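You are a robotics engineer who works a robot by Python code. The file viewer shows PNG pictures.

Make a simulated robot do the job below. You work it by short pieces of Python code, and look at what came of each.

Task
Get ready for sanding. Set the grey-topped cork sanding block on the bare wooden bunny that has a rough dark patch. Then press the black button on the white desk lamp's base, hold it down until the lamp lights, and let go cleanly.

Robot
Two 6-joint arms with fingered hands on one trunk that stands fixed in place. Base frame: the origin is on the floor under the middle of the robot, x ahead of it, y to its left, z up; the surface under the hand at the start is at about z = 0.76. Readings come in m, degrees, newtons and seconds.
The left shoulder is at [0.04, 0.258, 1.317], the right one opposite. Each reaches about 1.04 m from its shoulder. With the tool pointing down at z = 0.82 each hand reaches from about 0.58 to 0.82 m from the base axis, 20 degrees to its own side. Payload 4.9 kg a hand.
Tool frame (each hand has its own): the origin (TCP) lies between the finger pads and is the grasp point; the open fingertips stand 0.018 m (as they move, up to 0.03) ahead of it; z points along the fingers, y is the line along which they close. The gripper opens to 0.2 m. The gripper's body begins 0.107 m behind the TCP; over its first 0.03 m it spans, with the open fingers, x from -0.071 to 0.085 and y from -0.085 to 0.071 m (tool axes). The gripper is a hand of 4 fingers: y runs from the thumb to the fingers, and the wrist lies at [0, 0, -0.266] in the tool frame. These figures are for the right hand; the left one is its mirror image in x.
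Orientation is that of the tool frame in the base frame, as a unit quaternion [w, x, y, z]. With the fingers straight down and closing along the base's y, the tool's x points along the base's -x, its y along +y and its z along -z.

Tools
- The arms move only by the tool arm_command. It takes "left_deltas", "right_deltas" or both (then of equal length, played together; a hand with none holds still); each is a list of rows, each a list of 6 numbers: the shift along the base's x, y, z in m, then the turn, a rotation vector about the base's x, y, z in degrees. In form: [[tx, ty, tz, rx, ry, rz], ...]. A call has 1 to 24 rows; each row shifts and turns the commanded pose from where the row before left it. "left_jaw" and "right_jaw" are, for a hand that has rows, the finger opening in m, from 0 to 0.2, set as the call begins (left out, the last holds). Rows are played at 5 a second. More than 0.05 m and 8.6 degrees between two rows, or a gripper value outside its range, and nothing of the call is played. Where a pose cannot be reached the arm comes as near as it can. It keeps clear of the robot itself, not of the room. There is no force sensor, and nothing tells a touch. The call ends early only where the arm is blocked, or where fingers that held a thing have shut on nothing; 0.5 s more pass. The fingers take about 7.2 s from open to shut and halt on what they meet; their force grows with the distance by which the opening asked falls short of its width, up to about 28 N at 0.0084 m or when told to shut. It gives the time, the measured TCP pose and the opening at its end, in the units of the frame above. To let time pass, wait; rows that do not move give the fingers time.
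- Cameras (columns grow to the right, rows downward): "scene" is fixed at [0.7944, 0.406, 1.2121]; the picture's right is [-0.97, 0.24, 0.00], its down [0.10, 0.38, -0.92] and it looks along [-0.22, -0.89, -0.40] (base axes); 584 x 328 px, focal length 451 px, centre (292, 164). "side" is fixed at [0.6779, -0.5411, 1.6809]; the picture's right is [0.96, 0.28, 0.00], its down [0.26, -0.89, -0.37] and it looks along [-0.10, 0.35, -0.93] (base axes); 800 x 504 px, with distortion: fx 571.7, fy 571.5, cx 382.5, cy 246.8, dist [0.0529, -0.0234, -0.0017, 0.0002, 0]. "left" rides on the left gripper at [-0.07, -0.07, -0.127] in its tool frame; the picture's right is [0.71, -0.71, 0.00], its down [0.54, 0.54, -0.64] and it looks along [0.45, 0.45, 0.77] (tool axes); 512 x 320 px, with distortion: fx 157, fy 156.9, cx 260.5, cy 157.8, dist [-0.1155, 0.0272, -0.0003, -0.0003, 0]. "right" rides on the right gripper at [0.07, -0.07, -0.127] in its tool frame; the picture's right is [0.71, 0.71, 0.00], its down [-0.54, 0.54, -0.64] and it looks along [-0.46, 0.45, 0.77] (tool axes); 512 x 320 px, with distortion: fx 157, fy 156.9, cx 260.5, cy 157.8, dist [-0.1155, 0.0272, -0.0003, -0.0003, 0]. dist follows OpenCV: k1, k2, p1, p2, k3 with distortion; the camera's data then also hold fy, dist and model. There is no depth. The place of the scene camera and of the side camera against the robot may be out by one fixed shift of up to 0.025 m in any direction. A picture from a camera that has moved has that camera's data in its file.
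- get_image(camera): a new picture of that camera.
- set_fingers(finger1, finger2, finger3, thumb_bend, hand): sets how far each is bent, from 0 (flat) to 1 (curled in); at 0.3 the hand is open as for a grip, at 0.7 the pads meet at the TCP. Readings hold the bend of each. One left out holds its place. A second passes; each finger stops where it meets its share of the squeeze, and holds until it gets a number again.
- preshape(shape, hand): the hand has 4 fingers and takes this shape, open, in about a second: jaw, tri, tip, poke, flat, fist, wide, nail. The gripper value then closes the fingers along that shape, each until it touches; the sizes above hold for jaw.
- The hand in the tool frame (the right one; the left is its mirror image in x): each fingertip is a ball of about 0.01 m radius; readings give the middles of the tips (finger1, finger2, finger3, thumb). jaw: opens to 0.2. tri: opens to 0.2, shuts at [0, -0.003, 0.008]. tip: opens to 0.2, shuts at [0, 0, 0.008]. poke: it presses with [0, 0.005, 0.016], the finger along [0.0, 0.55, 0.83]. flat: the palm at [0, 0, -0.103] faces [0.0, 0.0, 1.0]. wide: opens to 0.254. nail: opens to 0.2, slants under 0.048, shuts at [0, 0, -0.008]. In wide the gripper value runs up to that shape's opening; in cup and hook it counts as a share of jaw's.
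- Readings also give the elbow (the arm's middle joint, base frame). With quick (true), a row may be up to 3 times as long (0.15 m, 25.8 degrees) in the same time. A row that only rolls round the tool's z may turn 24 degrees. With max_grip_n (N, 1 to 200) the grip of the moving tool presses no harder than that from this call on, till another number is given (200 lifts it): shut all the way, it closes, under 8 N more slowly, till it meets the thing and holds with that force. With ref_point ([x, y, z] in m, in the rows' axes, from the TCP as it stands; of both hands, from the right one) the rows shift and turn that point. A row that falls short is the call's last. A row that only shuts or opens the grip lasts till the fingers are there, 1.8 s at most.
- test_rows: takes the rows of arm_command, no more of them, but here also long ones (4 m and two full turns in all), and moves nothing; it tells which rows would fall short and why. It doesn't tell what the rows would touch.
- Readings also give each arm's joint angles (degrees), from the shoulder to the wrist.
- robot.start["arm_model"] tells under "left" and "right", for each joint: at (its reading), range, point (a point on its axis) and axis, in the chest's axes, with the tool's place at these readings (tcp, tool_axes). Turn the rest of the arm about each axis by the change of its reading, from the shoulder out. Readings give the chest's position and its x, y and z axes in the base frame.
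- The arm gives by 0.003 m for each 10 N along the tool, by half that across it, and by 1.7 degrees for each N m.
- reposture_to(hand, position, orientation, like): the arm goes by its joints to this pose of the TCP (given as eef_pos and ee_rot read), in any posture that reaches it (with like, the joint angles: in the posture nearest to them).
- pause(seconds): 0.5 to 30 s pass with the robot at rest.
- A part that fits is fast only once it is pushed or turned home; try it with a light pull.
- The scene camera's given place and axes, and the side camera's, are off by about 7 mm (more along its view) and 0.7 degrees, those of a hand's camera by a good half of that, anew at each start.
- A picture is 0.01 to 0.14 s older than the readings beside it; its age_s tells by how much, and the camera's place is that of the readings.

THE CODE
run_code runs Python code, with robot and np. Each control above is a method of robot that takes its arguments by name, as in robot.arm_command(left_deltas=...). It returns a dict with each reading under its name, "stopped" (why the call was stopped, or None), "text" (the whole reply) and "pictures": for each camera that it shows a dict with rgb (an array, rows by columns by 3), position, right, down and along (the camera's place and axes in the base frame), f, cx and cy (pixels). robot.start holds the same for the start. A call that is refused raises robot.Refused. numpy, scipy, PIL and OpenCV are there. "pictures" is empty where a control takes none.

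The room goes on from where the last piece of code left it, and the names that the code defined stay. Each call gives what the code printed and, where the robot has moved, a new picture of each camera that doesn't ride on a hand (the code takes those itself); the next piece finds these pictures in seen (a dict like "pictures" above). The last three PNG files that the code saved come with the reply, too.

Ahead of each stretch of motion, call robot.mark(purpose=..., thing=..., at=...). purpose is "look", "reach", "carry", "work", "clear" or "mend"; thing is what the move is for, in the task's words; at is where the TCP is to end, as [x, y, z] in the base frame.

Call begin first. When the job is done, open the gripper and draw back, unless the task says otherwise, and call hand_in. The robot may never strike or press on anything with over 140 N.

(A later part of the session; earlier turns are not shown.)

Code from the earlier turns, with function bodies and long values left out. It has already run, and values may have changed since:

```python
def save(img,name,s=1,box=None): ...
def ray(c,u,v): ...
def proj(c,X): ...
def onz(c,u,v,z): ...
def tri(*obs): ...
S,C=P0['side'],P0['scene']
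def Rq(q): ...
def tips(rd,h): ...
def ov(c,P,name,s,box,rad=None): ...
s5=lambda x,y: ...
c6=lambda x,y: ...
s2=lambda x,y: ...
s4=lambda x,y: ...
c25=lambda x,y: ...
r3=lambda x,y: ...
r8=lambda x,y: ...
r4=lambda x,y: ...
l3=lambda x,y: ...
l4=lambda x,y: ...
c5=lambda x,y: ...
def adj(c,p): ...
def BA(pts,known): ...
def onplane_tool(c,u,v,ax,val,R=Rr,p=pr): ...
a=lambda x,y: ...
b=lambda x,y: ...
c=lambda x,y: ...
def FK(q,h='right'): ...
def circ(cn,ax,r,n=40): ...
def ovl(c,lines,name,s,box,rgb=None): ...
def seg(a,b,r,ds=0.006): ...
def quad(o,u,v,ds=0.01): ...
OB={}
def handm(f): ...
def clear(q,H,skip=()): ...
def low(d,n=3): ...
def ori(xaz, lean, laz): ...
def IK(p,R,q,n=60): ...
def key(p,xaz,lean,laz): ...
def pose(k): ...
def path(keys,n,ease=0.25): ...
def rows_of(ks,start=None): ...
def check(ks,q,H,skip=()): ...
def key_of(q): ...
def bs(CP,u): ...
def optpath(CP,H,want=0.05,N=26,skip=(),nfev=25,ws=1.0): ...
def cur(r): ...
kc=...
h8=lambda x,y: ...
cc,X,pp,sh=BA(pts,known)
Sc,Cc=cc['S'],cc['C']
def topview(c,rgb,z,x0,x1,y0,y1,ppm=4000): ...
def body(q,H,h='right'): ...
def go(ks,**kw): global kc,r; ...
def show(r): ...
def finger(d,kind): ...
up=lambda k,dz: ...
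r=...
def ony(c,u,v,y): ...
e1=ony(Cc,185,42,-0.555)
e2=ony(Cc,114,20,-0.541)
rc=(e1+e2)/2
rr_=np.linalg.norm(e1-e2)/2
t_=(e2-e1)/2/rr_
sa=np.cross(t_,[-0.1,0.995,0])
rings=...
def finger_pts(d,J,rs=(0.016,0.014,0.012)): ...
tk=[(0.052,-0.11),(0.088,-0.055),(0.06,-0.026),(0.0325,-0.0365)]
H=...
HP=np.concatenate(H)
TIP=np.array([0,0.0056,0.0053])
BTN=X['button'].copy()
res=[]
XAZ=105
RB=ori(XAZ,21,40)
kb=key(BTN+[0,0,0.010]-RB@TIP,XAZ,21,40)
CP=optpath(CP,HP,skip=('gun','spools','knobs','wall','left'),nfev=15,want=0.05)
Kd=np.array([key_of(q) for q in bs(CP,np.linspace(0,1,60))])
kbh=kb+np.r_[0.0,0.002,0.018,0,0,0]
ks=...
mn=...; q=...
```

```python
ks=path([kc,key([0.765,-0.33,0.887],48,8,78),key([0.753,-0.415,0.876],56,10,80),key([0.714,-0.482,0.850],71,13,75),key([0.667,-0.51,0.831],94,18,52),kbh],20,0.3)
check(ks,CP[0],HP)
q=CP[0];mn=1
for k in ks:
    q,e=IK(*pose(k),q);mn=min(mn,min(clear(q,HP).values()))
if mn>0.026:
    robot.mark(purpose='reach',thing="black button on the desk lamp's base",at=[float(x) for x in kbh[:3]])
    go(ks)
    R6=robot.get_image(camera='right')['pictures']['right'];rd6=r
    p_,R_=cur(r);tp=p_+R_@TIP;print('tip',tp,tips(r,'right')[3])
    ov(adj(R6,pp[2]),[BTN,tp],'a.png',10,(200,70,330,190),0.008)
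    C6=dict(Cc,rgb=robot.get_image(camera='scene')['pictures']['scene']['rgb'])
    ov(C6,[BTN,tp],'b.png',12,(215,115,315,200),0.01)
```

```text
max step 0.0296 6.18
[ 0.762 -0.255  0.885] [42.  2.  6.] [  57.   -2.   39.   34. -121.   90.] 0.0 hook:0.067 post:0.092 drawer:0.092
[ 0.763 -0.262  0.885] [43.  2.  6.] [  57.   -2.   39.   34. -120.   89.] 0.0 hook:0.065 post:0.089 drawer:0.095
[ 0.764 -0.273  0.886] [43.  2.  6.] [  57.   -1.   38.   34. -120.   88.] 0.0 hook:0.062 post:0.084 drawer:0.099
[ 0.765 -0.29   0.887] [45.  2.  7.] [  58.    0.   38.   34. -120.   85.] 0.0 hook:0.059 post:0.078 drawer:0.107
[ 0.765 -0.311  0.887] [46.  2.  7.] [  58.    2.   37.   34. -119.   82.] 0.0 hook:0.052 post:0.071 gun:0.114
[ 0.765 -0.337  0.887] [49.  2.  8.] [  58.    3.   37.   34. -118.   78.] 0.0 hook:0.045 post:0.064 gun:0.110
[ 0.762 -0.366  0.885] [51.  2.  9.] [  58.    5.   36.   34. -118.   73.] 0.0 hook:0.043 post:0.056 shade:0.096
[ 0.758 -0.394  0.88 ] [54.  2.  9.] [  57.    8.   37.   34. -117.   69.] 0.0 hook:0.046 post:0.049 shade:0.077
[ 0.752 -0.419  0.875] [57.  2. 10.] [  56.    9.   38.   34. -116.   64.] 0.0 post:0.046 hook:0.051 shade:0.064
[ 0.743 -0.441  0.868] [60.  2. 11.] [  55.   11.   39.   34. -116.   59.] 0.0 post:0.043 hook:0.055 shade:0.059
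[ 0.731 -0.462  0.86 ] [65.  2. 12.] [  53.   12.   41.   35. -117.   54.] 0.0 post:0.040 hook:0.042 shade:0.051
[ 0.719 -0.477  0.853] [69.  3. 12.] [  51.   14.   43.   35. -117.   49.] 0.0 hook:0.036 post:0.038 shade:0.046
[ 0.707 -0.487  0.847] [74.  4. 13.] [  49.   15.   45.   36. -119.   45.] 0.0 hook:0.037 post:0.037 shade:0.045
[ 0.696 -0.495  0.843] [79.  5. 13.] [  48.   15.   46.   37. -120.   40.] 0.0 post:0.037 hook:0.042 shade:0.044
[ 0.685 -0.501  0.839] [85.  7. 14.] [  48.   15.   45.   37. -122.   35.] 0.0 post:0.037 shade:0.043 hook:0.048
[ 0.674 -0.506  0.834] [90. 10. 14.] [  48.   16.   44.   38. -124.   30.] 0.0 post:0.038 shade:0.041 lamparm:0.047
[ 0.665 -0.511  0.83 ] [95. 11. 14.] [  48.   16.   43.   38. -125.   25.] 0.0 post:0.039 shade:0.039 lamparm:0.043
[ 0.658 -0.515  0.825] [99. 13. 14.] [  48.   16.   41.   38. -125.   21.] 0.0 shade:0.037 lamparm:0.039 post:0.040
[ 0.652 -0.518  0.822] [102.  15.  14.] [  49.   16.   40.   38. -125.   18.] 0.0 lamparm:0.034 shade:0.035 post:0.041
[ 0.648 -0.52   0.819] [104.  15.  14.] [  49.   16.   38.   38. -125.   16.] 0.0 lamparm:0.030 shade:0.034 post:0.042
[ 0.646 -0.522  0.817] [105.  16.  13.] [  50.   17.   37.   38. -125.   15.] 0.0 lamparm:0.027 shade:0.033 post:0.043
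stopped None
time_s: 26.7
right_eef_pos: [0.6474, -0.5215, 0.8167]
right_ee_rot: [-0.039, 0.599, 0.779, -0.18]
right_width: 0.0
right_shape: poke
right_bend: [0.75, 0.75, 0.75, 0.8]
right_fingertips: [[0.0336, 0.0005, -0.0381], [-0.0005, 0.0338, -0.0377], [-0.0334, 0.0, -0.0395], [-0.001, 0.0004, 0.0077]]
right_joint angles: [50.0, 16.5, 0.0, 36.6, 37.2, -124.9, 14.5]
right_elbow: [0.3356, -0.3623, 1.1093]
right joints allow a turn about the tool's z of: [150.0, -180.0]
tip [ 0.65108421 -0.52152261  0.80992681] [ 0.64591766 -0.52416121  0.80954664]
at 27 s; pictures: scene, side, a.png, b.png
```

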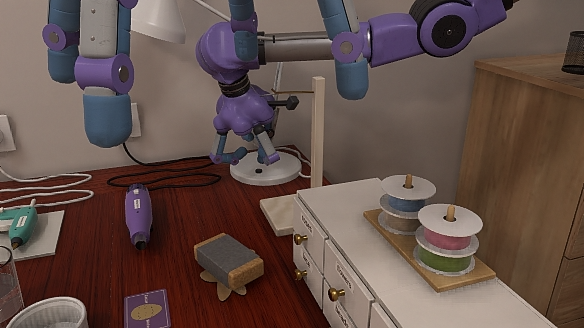

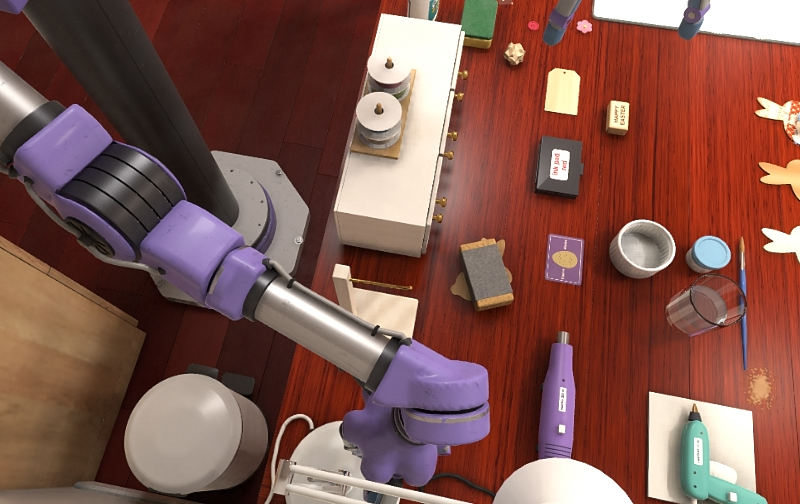

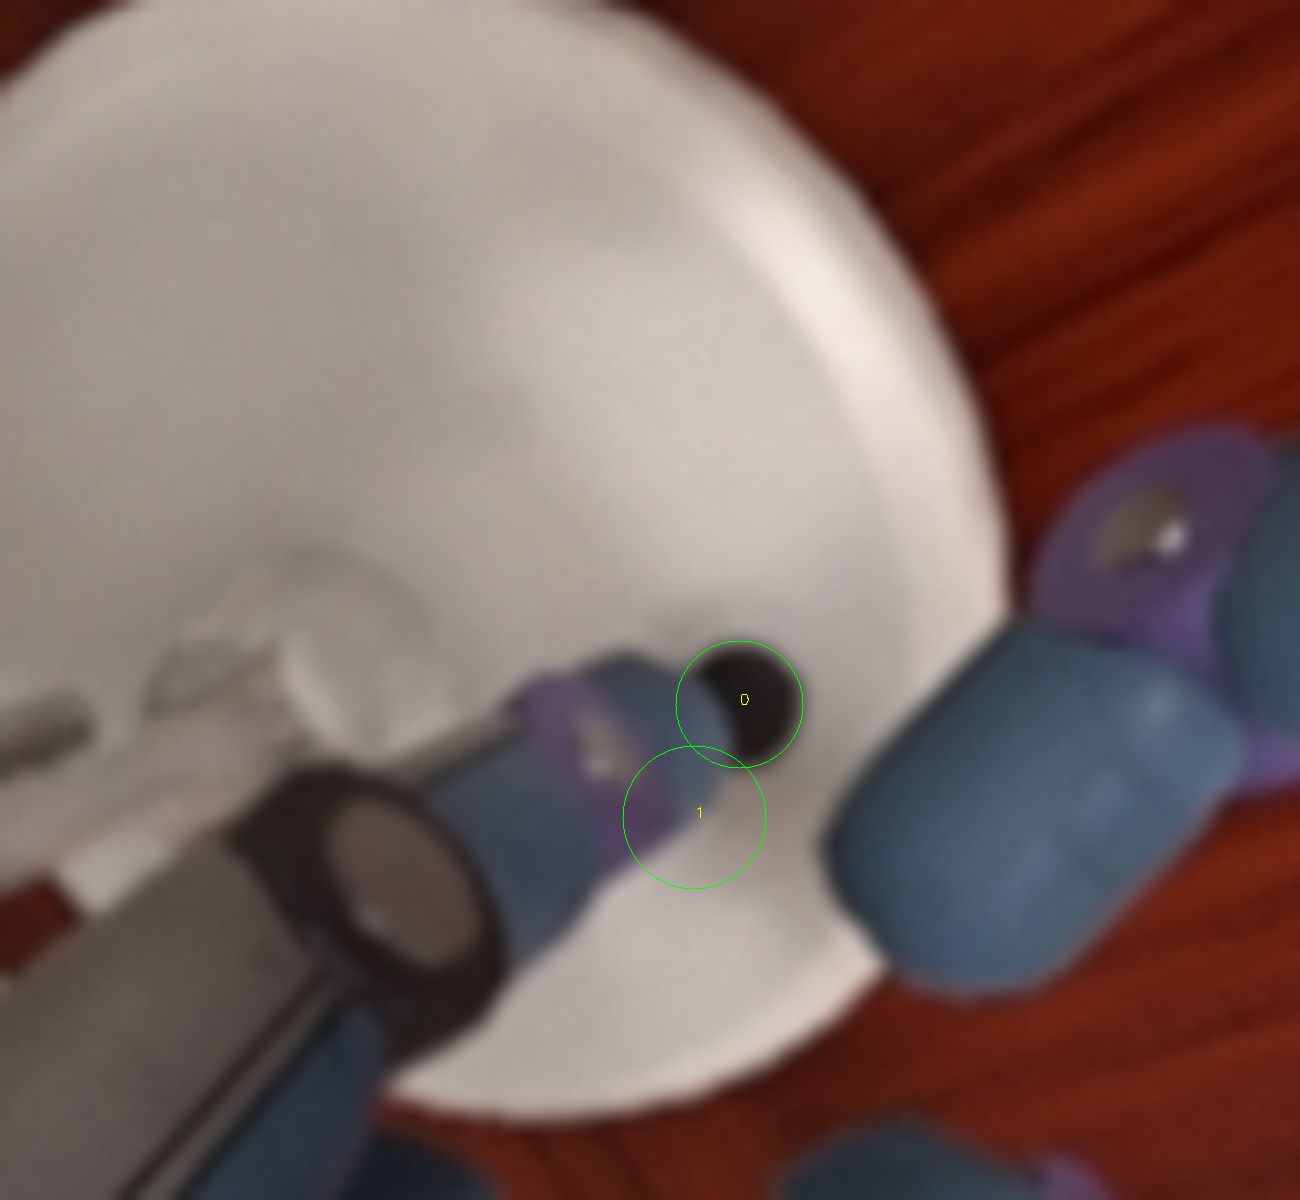

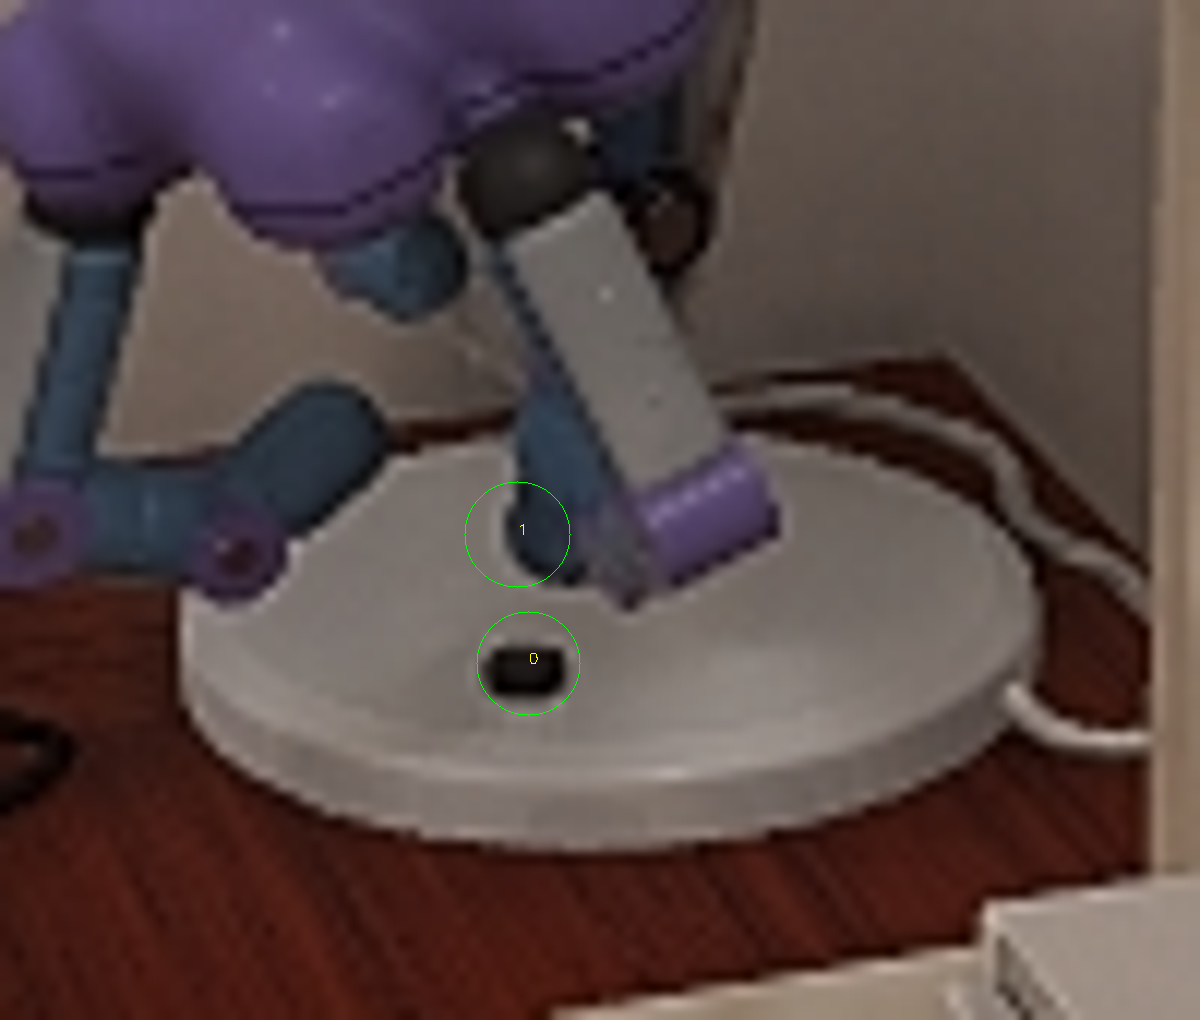

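```python
TIP=np.array([0,0,0.0078]);p_,R_=cur(r);tp=p_+R_@TIP;print(tp)
Pb={k:v['rgb'].copy() for k,v in seen.items()}
d=np.array([0.6495,-0.5236,0.7925])-tp;print(d)
kt=kc+np.r_[d,0,0,0]
ks=np.array([kc,up(kc+np.r_[d[:2]*.5,0,0,0,0],-0.003),up(kt,0.008),up(kt,0.003),kt,up(kt,-0.0025),up(kt,-0.0045)])
robot.mark(purpose='work',thing="black button on the desk lamp's base",at=[float(x) for x in ks[-1][:3]])
go(ks)
def look():
    p_,R_=cur(r);tp=p_+R_@TIP;print('tip',tp,tips(r,'right')[3])
    Rn=robot.get_image(camera='right')['pictures']['right']
    ov(adj(Rn,pp[2]),[BTN,tp],'a.png',8,(200,70,330,190),0.008)
    Cn=dict(Cc,rgb=robot.get_image(camera='scene')['pictures']['scene']['rgb'])
    save(Cn['rgb'],'b.png',12,(215,115,315,200))
look()
```

```text
[ 0.64524312 -0.5233238   0.8094294 ]
[ 0.00425688 -0.0002762  -0.0169294 ]
stopped None
time_s: 28.2
right_eef_pos: [0.6492, -0.5224, 0.798]
right_ee_rot: [-0.039, 0.599, 0.779, -0.179]
right_width: 0.0
right_shape: poke
right_bend: [0.75, 0.75, 0.75, 0.8]
right_fingertips: [[0.0336, 0.0005, -0.0381], [-0.0005, 0.0338, -0.0377], [-0.0334, 0.0, -0.0395], [-0.001, 0.0004, 0.0077]]
right_joint angles: [53.1, 15.9, 0.0, 28.6, 31.7, -117.2, 10.6]
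right_elbow: [0.3473, -0.3644, 1.1269]
right joints allow a turn about the tool's z of: [160.0, -180.0]
tip [ 0.6470517  -0.52421229  0.79072398] [ 0.64772603 -0.52504994  0.79084072]
at 28 s; pictures: scene, side, a.png, b.png
```

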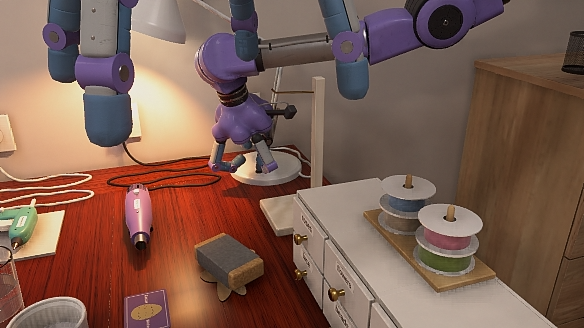

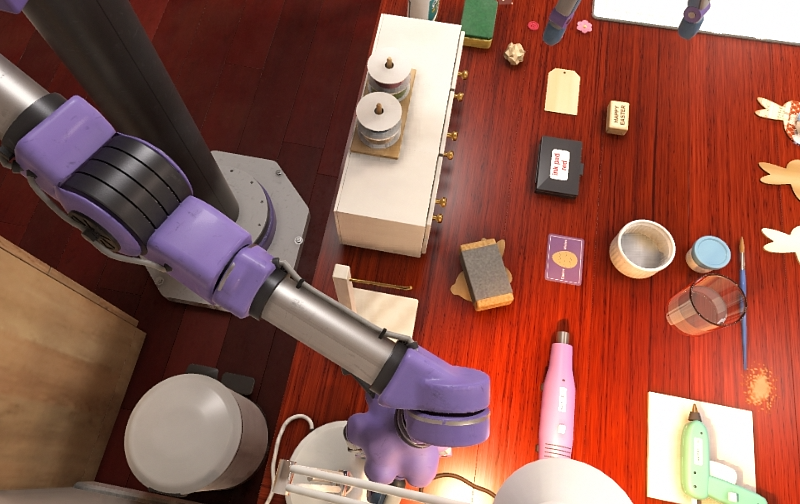

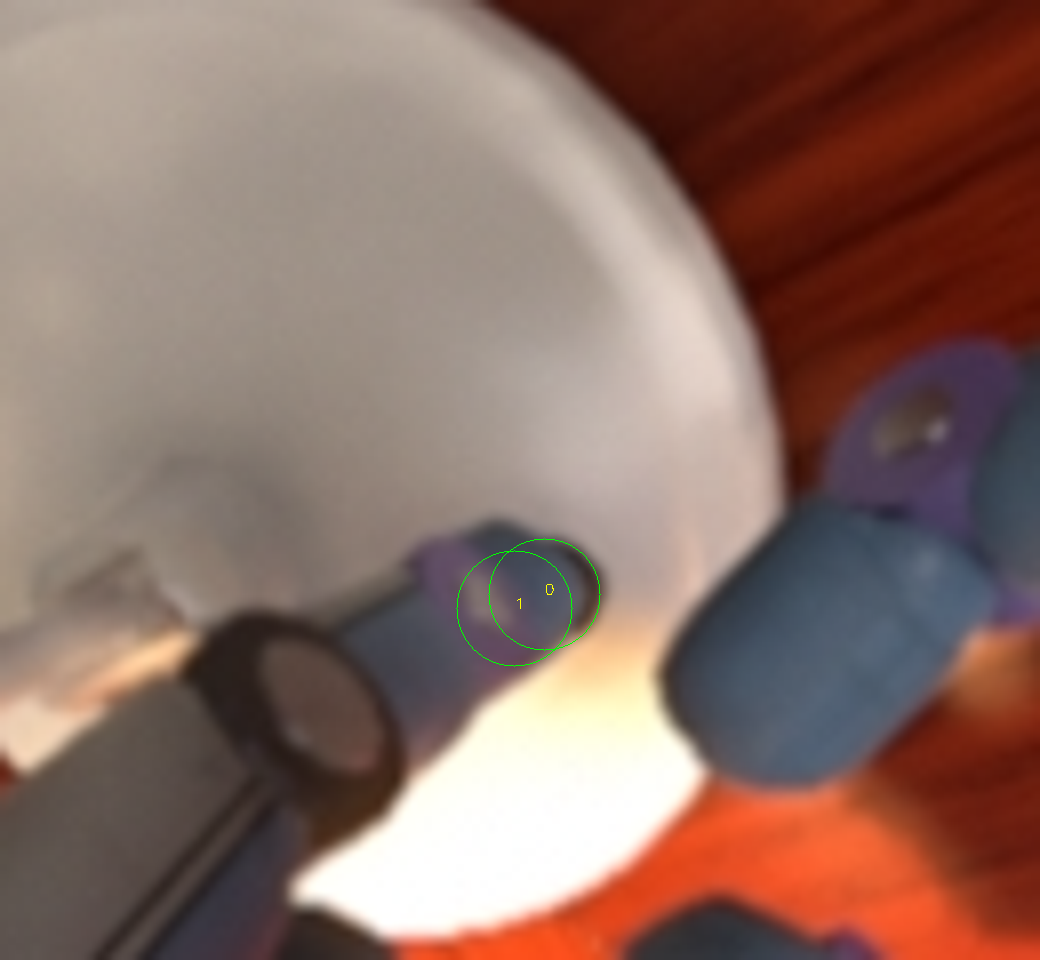

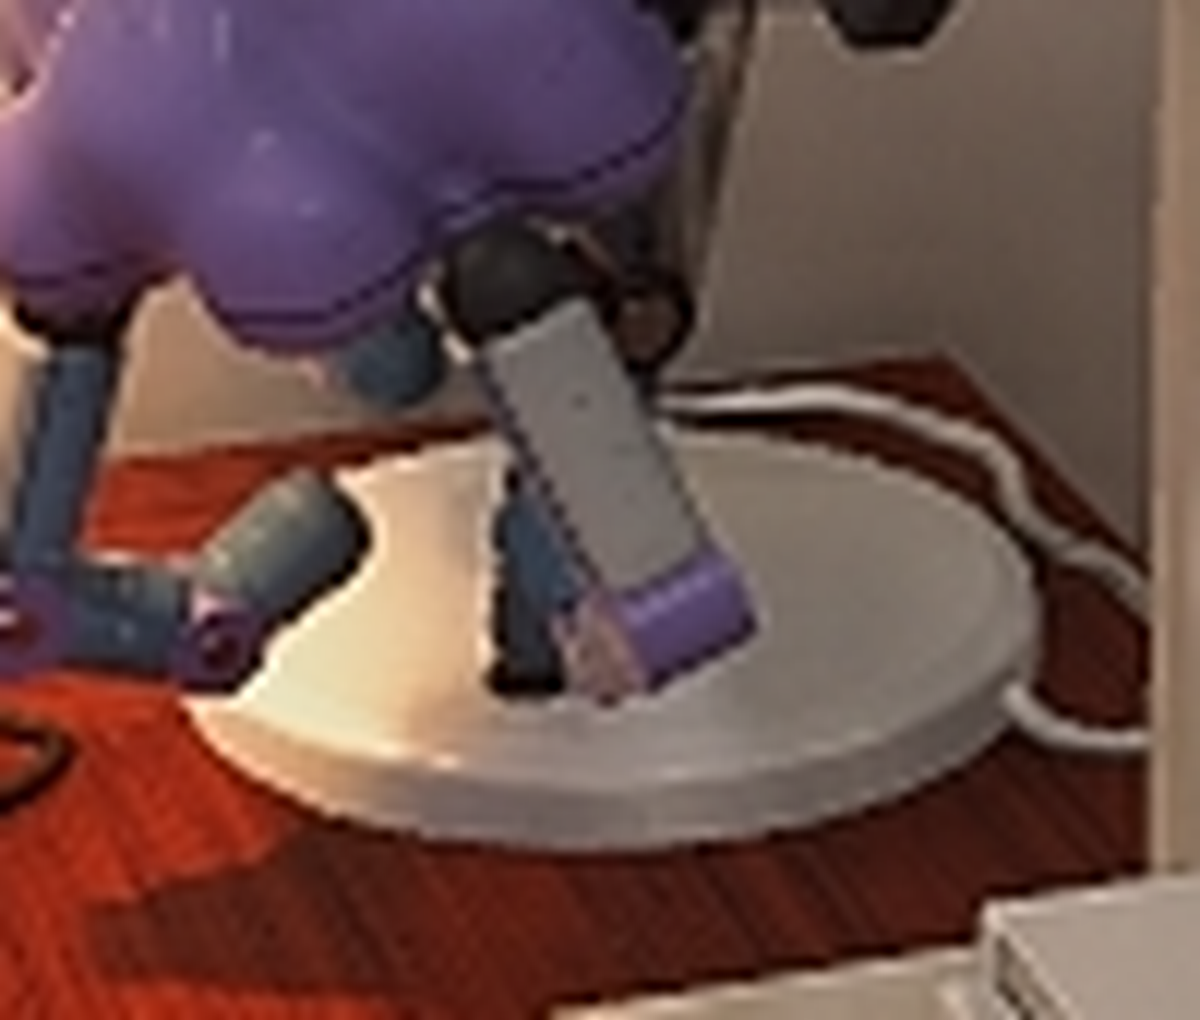

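```python
k1=kc+np.r_[0,0.001,0.02,0,0,0]
ks1=np.array([kc,up(kc,0.006),up(kc,0.014),k1])
kend=key([0.76,-0.385,0.93],56,7,85)
ks=path([k1,key([0.667,-0.51,0.831],94,18,52),key([0.714,-0.482,0.850],71,13,75),key([0.752,-0.425,0.88],58,10,80),kend],16,0.3)
q=np.array(r['right_joint angles']);mn=[]
for k in ks:
    q,e=IK(*pose(k),q);mn.append(min(clear(q,HP).values()))
print(np.round(mn,3))
robot.mark(purpose='clear',thing="black button on the desk lamp's base",at=[float(x) for x in kend[:3]])
go(ks1)
im=robot.get_image(camera='scene')['pictures']['scene']['rgb']
b_=lambda im:im[100:150,25:70].mean()
print(b_(Pb['scene']),b_(seen['scene']['rgb']),b_(im))
if b_(im)>b_(Pb['scene'])+20 and min(mn)>0.025:
    go(ks)
    save(robot.get_image(camera='side')['pictures']['side']['rgb'],'a.png',4,(270,180,620,504))
    save(robot.get_image(camera='right')['pictures']['right']['rgb'],'b.png',2.5)
```

```text
[0.03  0.032 0.034 0.036 0.038 0.038 0.037 0.037 0.037 0.036 0.041 0.044 0.048 0.047 0.045 0.047 0.049]
stopped None
time_s: 29.1
right_eef_pos: [0.6508, -0.5216, 0.8135]
right_ee_rot: [-0.038, 0.599, 0.78, -0.179]
right_width: 0.0
right_shape: poke
right_bend: [0.75, 0.75, 0.75, 0.81]
right_fingertips: [[0.0336, 0.0005, -0.0381], [-0.0005, 0.0338, -0.0377], [-0.0334, 0.0, -0.0395], [-0.001, 0.0004, 0.0077]]
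right_joint angles: [51.2, 16.3, 0.0, 34.4, 35.7, -123.0, 13.5]
right_elbow: [0.3392, -0.362, 1.1162]
right joints allow a turn about the tool's z of: [150.0, -180.0]
127.03481481481481 185.83481481481482 185.74414814814816
stopped None
time_s: 32.7
right_eef_pos: [0.7598, -0.3853, 0.9307]
right_ee_rot: [0.052, 0.881, 0.47, -0.031]
right_width: 0.0
right_shape: poke
right_bend: [0.75, 0.75, 0.75, 0.8]
right_fingertips: [[0.0336, 0.0005, -0.0381], [-0.0005, 0.0338, -0.0377], [-0.0334, 0.0, -0.0395], [0.0, -0.001, 0.0081]]
right_joint angles: [57.3, 8.0, 0.0, 44.4, 42.2, -126.7, 71.5]
right_elbow: [0.3712, -0.3133, 1.1448]
right joints allow a turn about the tool's z of: [100.0, -240.0]
at 33 s; pictures: scene, side, a.png, b.png
```

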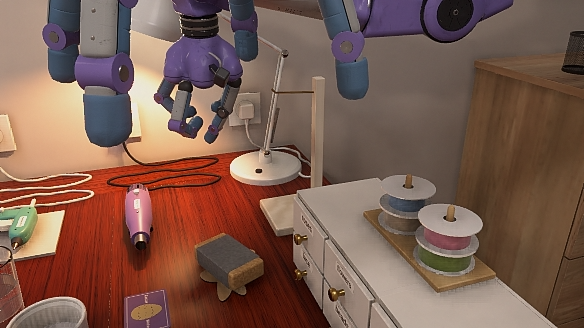

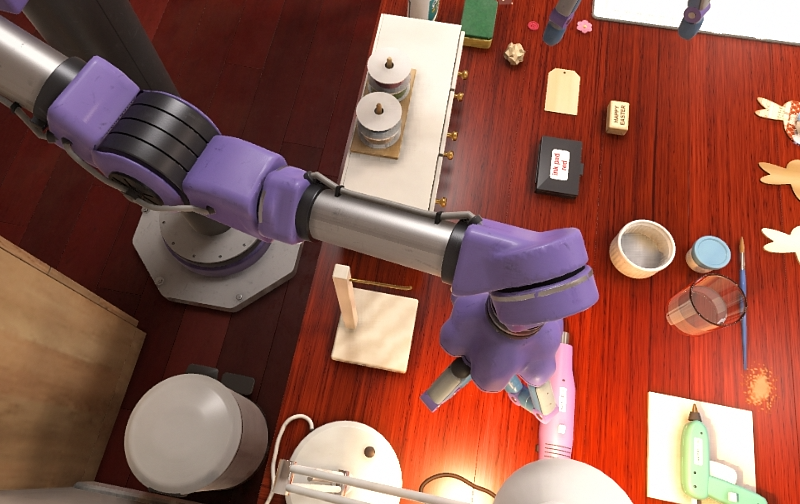

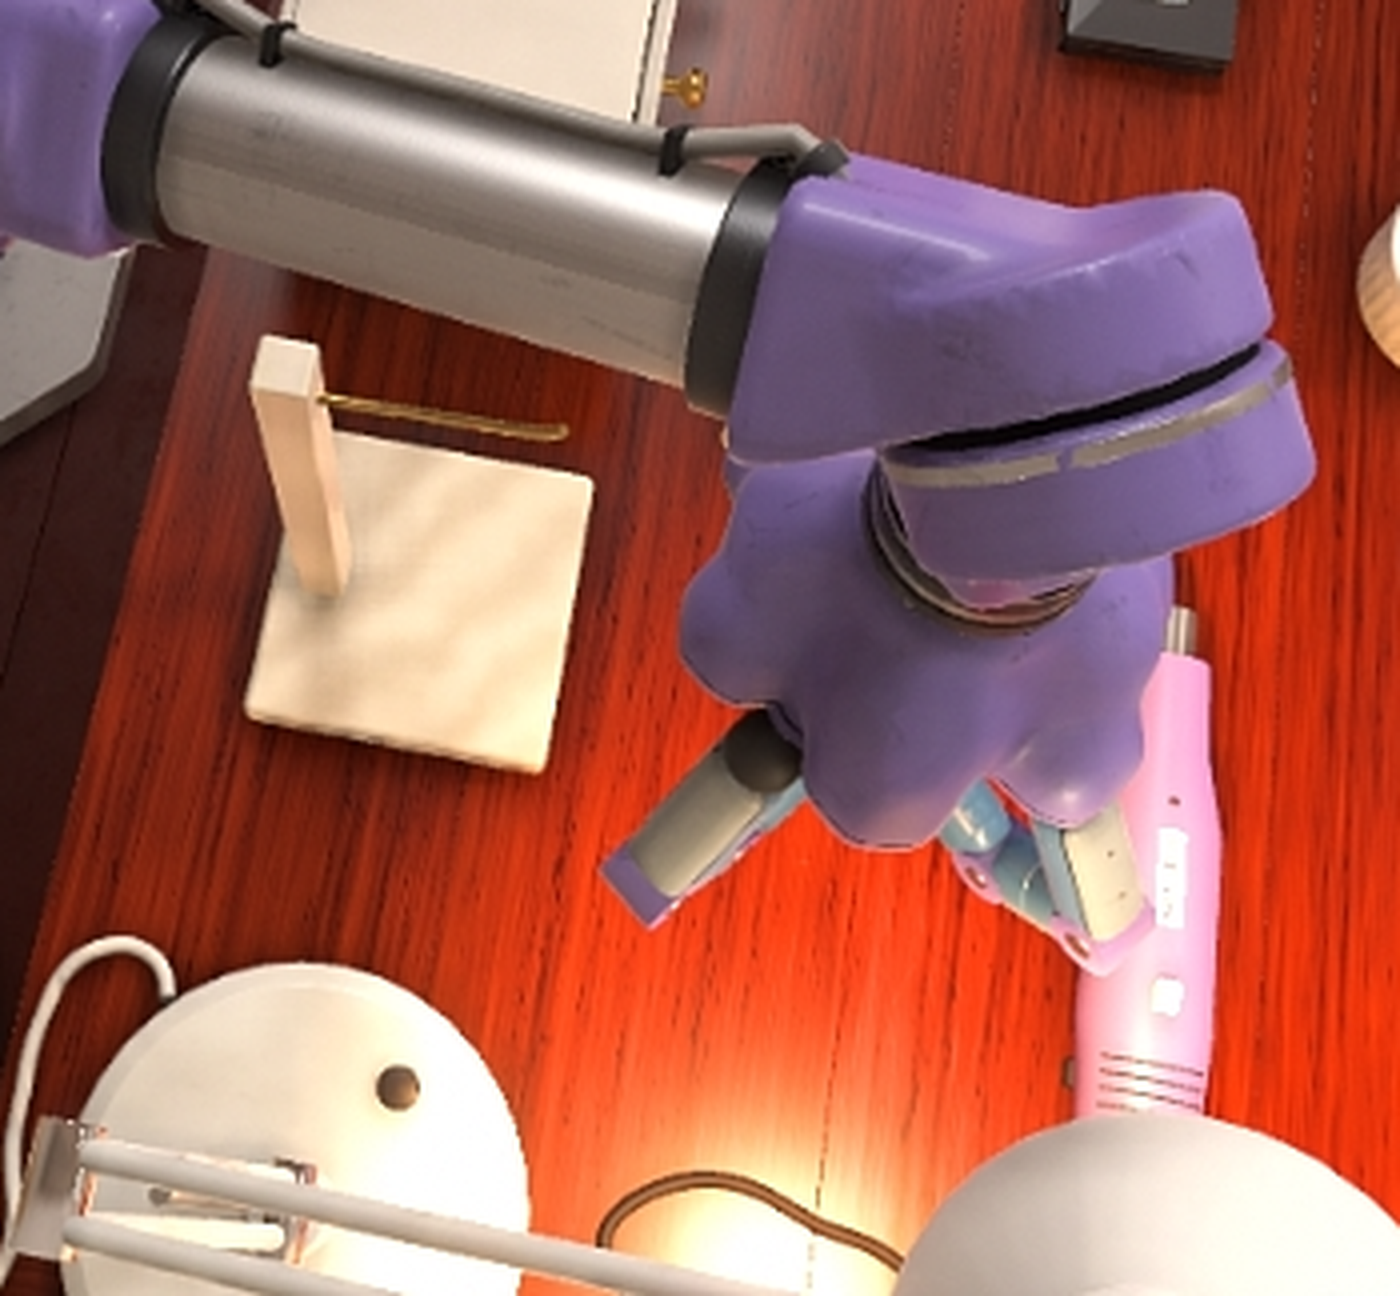

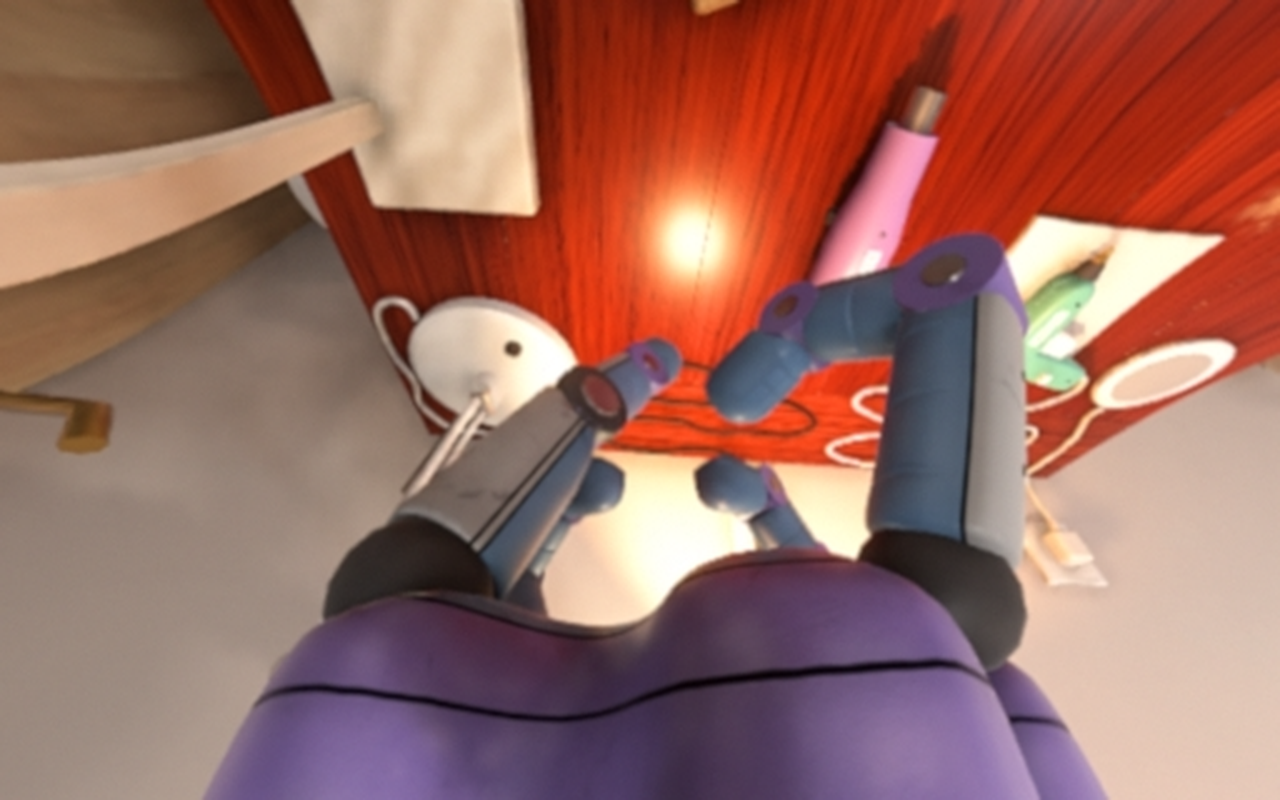

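```python
d=clear(np.array(r['right_joint angles']),handm([.11]*4));print(low(d,5))
if min(d.values())>0.02:
    robot.mark(purpose='clear',thing="black button on the desk lamp's base",at=[float(x) for x in kc[:3]])
    r=robot.preshape(shape='jaw',hand='right');show(r)
im=robot.get_image(camera='scene')['pictures']['scene']['rgb'];print(b_(im))
save(np.concatenate([C['rgb'],im]),'a.png',2.2)
```

```text
hook:0.029 shade:0.058 post:0.067 gun:0.110 lamparm:0.114
stopped None
time_s: 33.6
right_eef_pos: [0.7596, -0.3855, 0.9305]
right_ee_rot: [0.052, 0.881, 0.47, -0.034]
right_width: 0.1888
right_shape: jaw
right_bend: [0.32, 0.32, 0.32, 0.32]
right_fingertips: [[0.1056, -0.0003, 0.0095], [-0.0003, 0.1047, 0.0091], [-0.1052, 0.0008, 0.0094], [0.0003, -0.1089, 0.0091]]
right_joint angles: [57.4, 8.0, 0.0, 44.2, 42.2, -126.7, 71.4]
right_elbow: [0.3712, -0.3133, 1.1448]
185.7134814814815
at 34 s; pictures: scene, side, a.png
```

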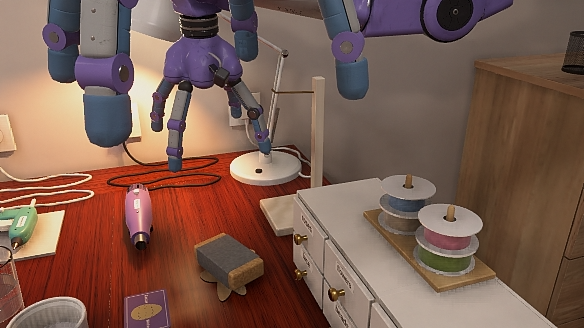

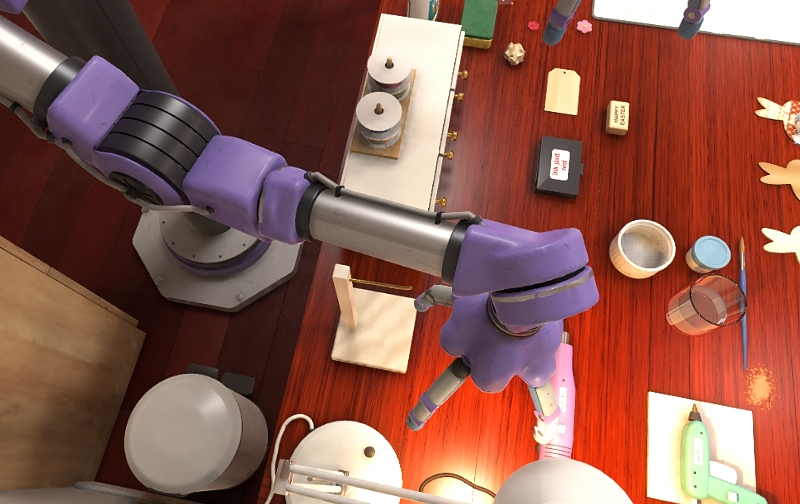

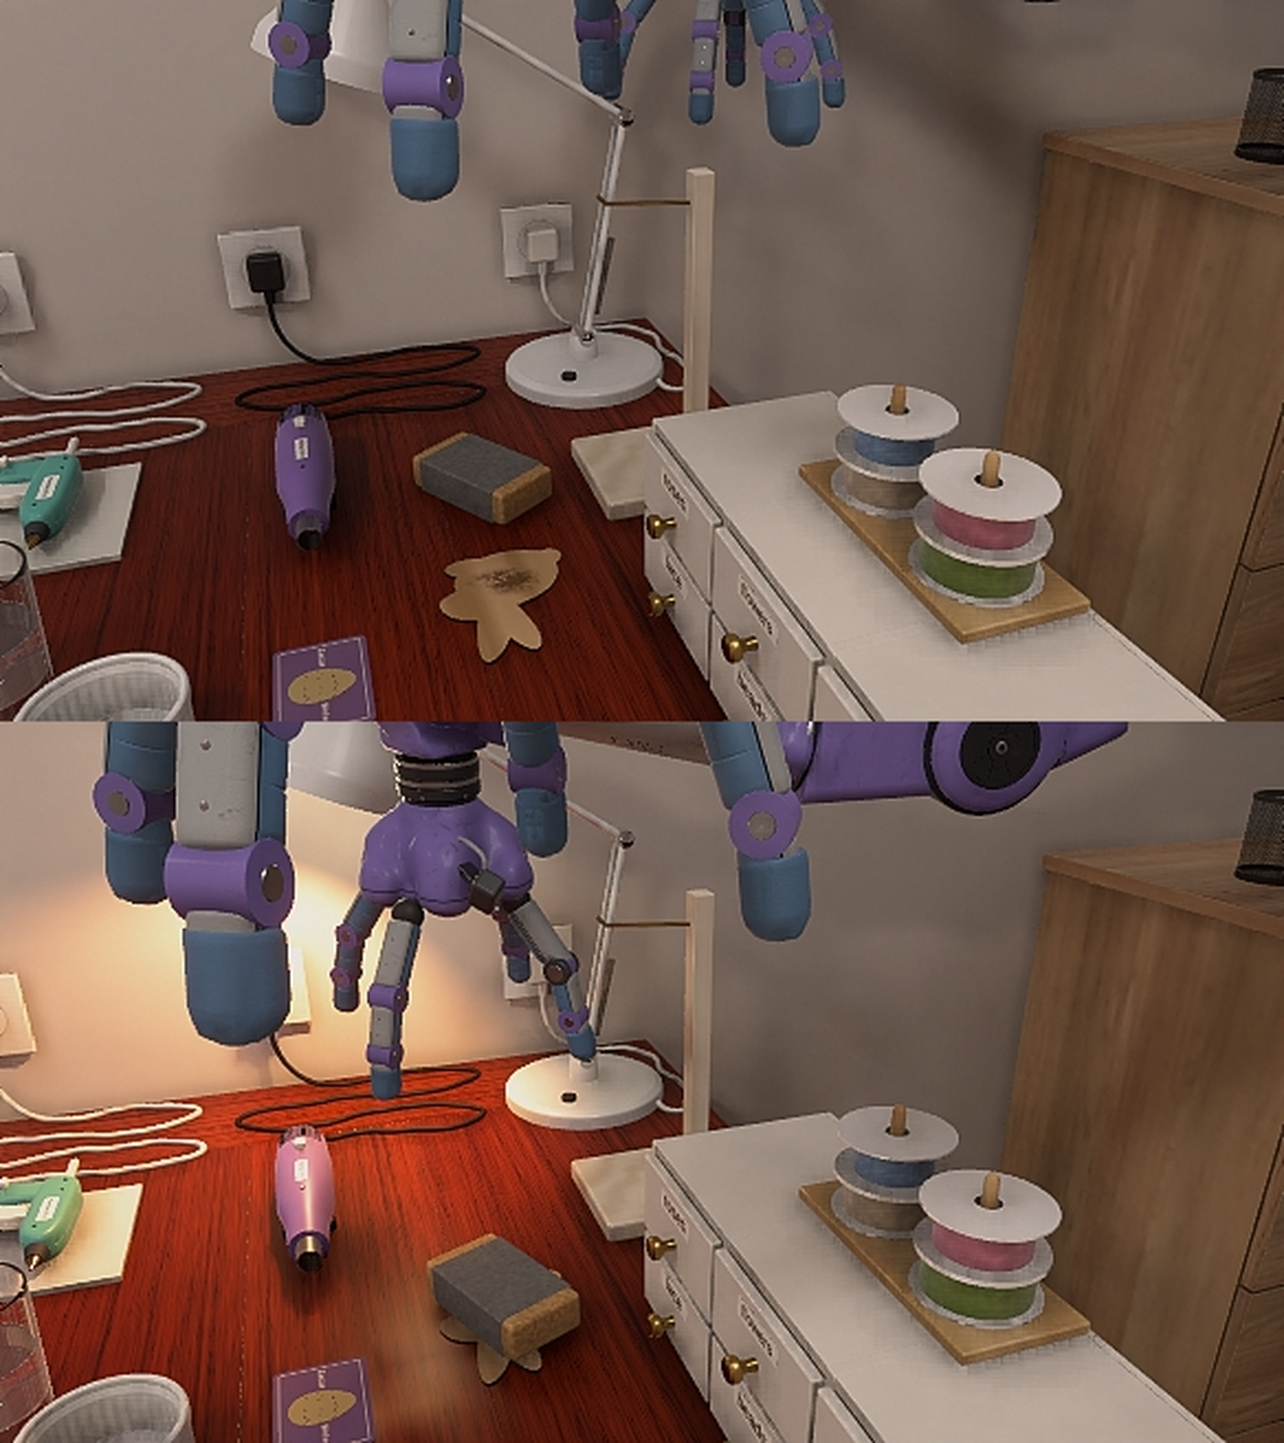

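Request:
hand_in()

```text
Handed in.
```

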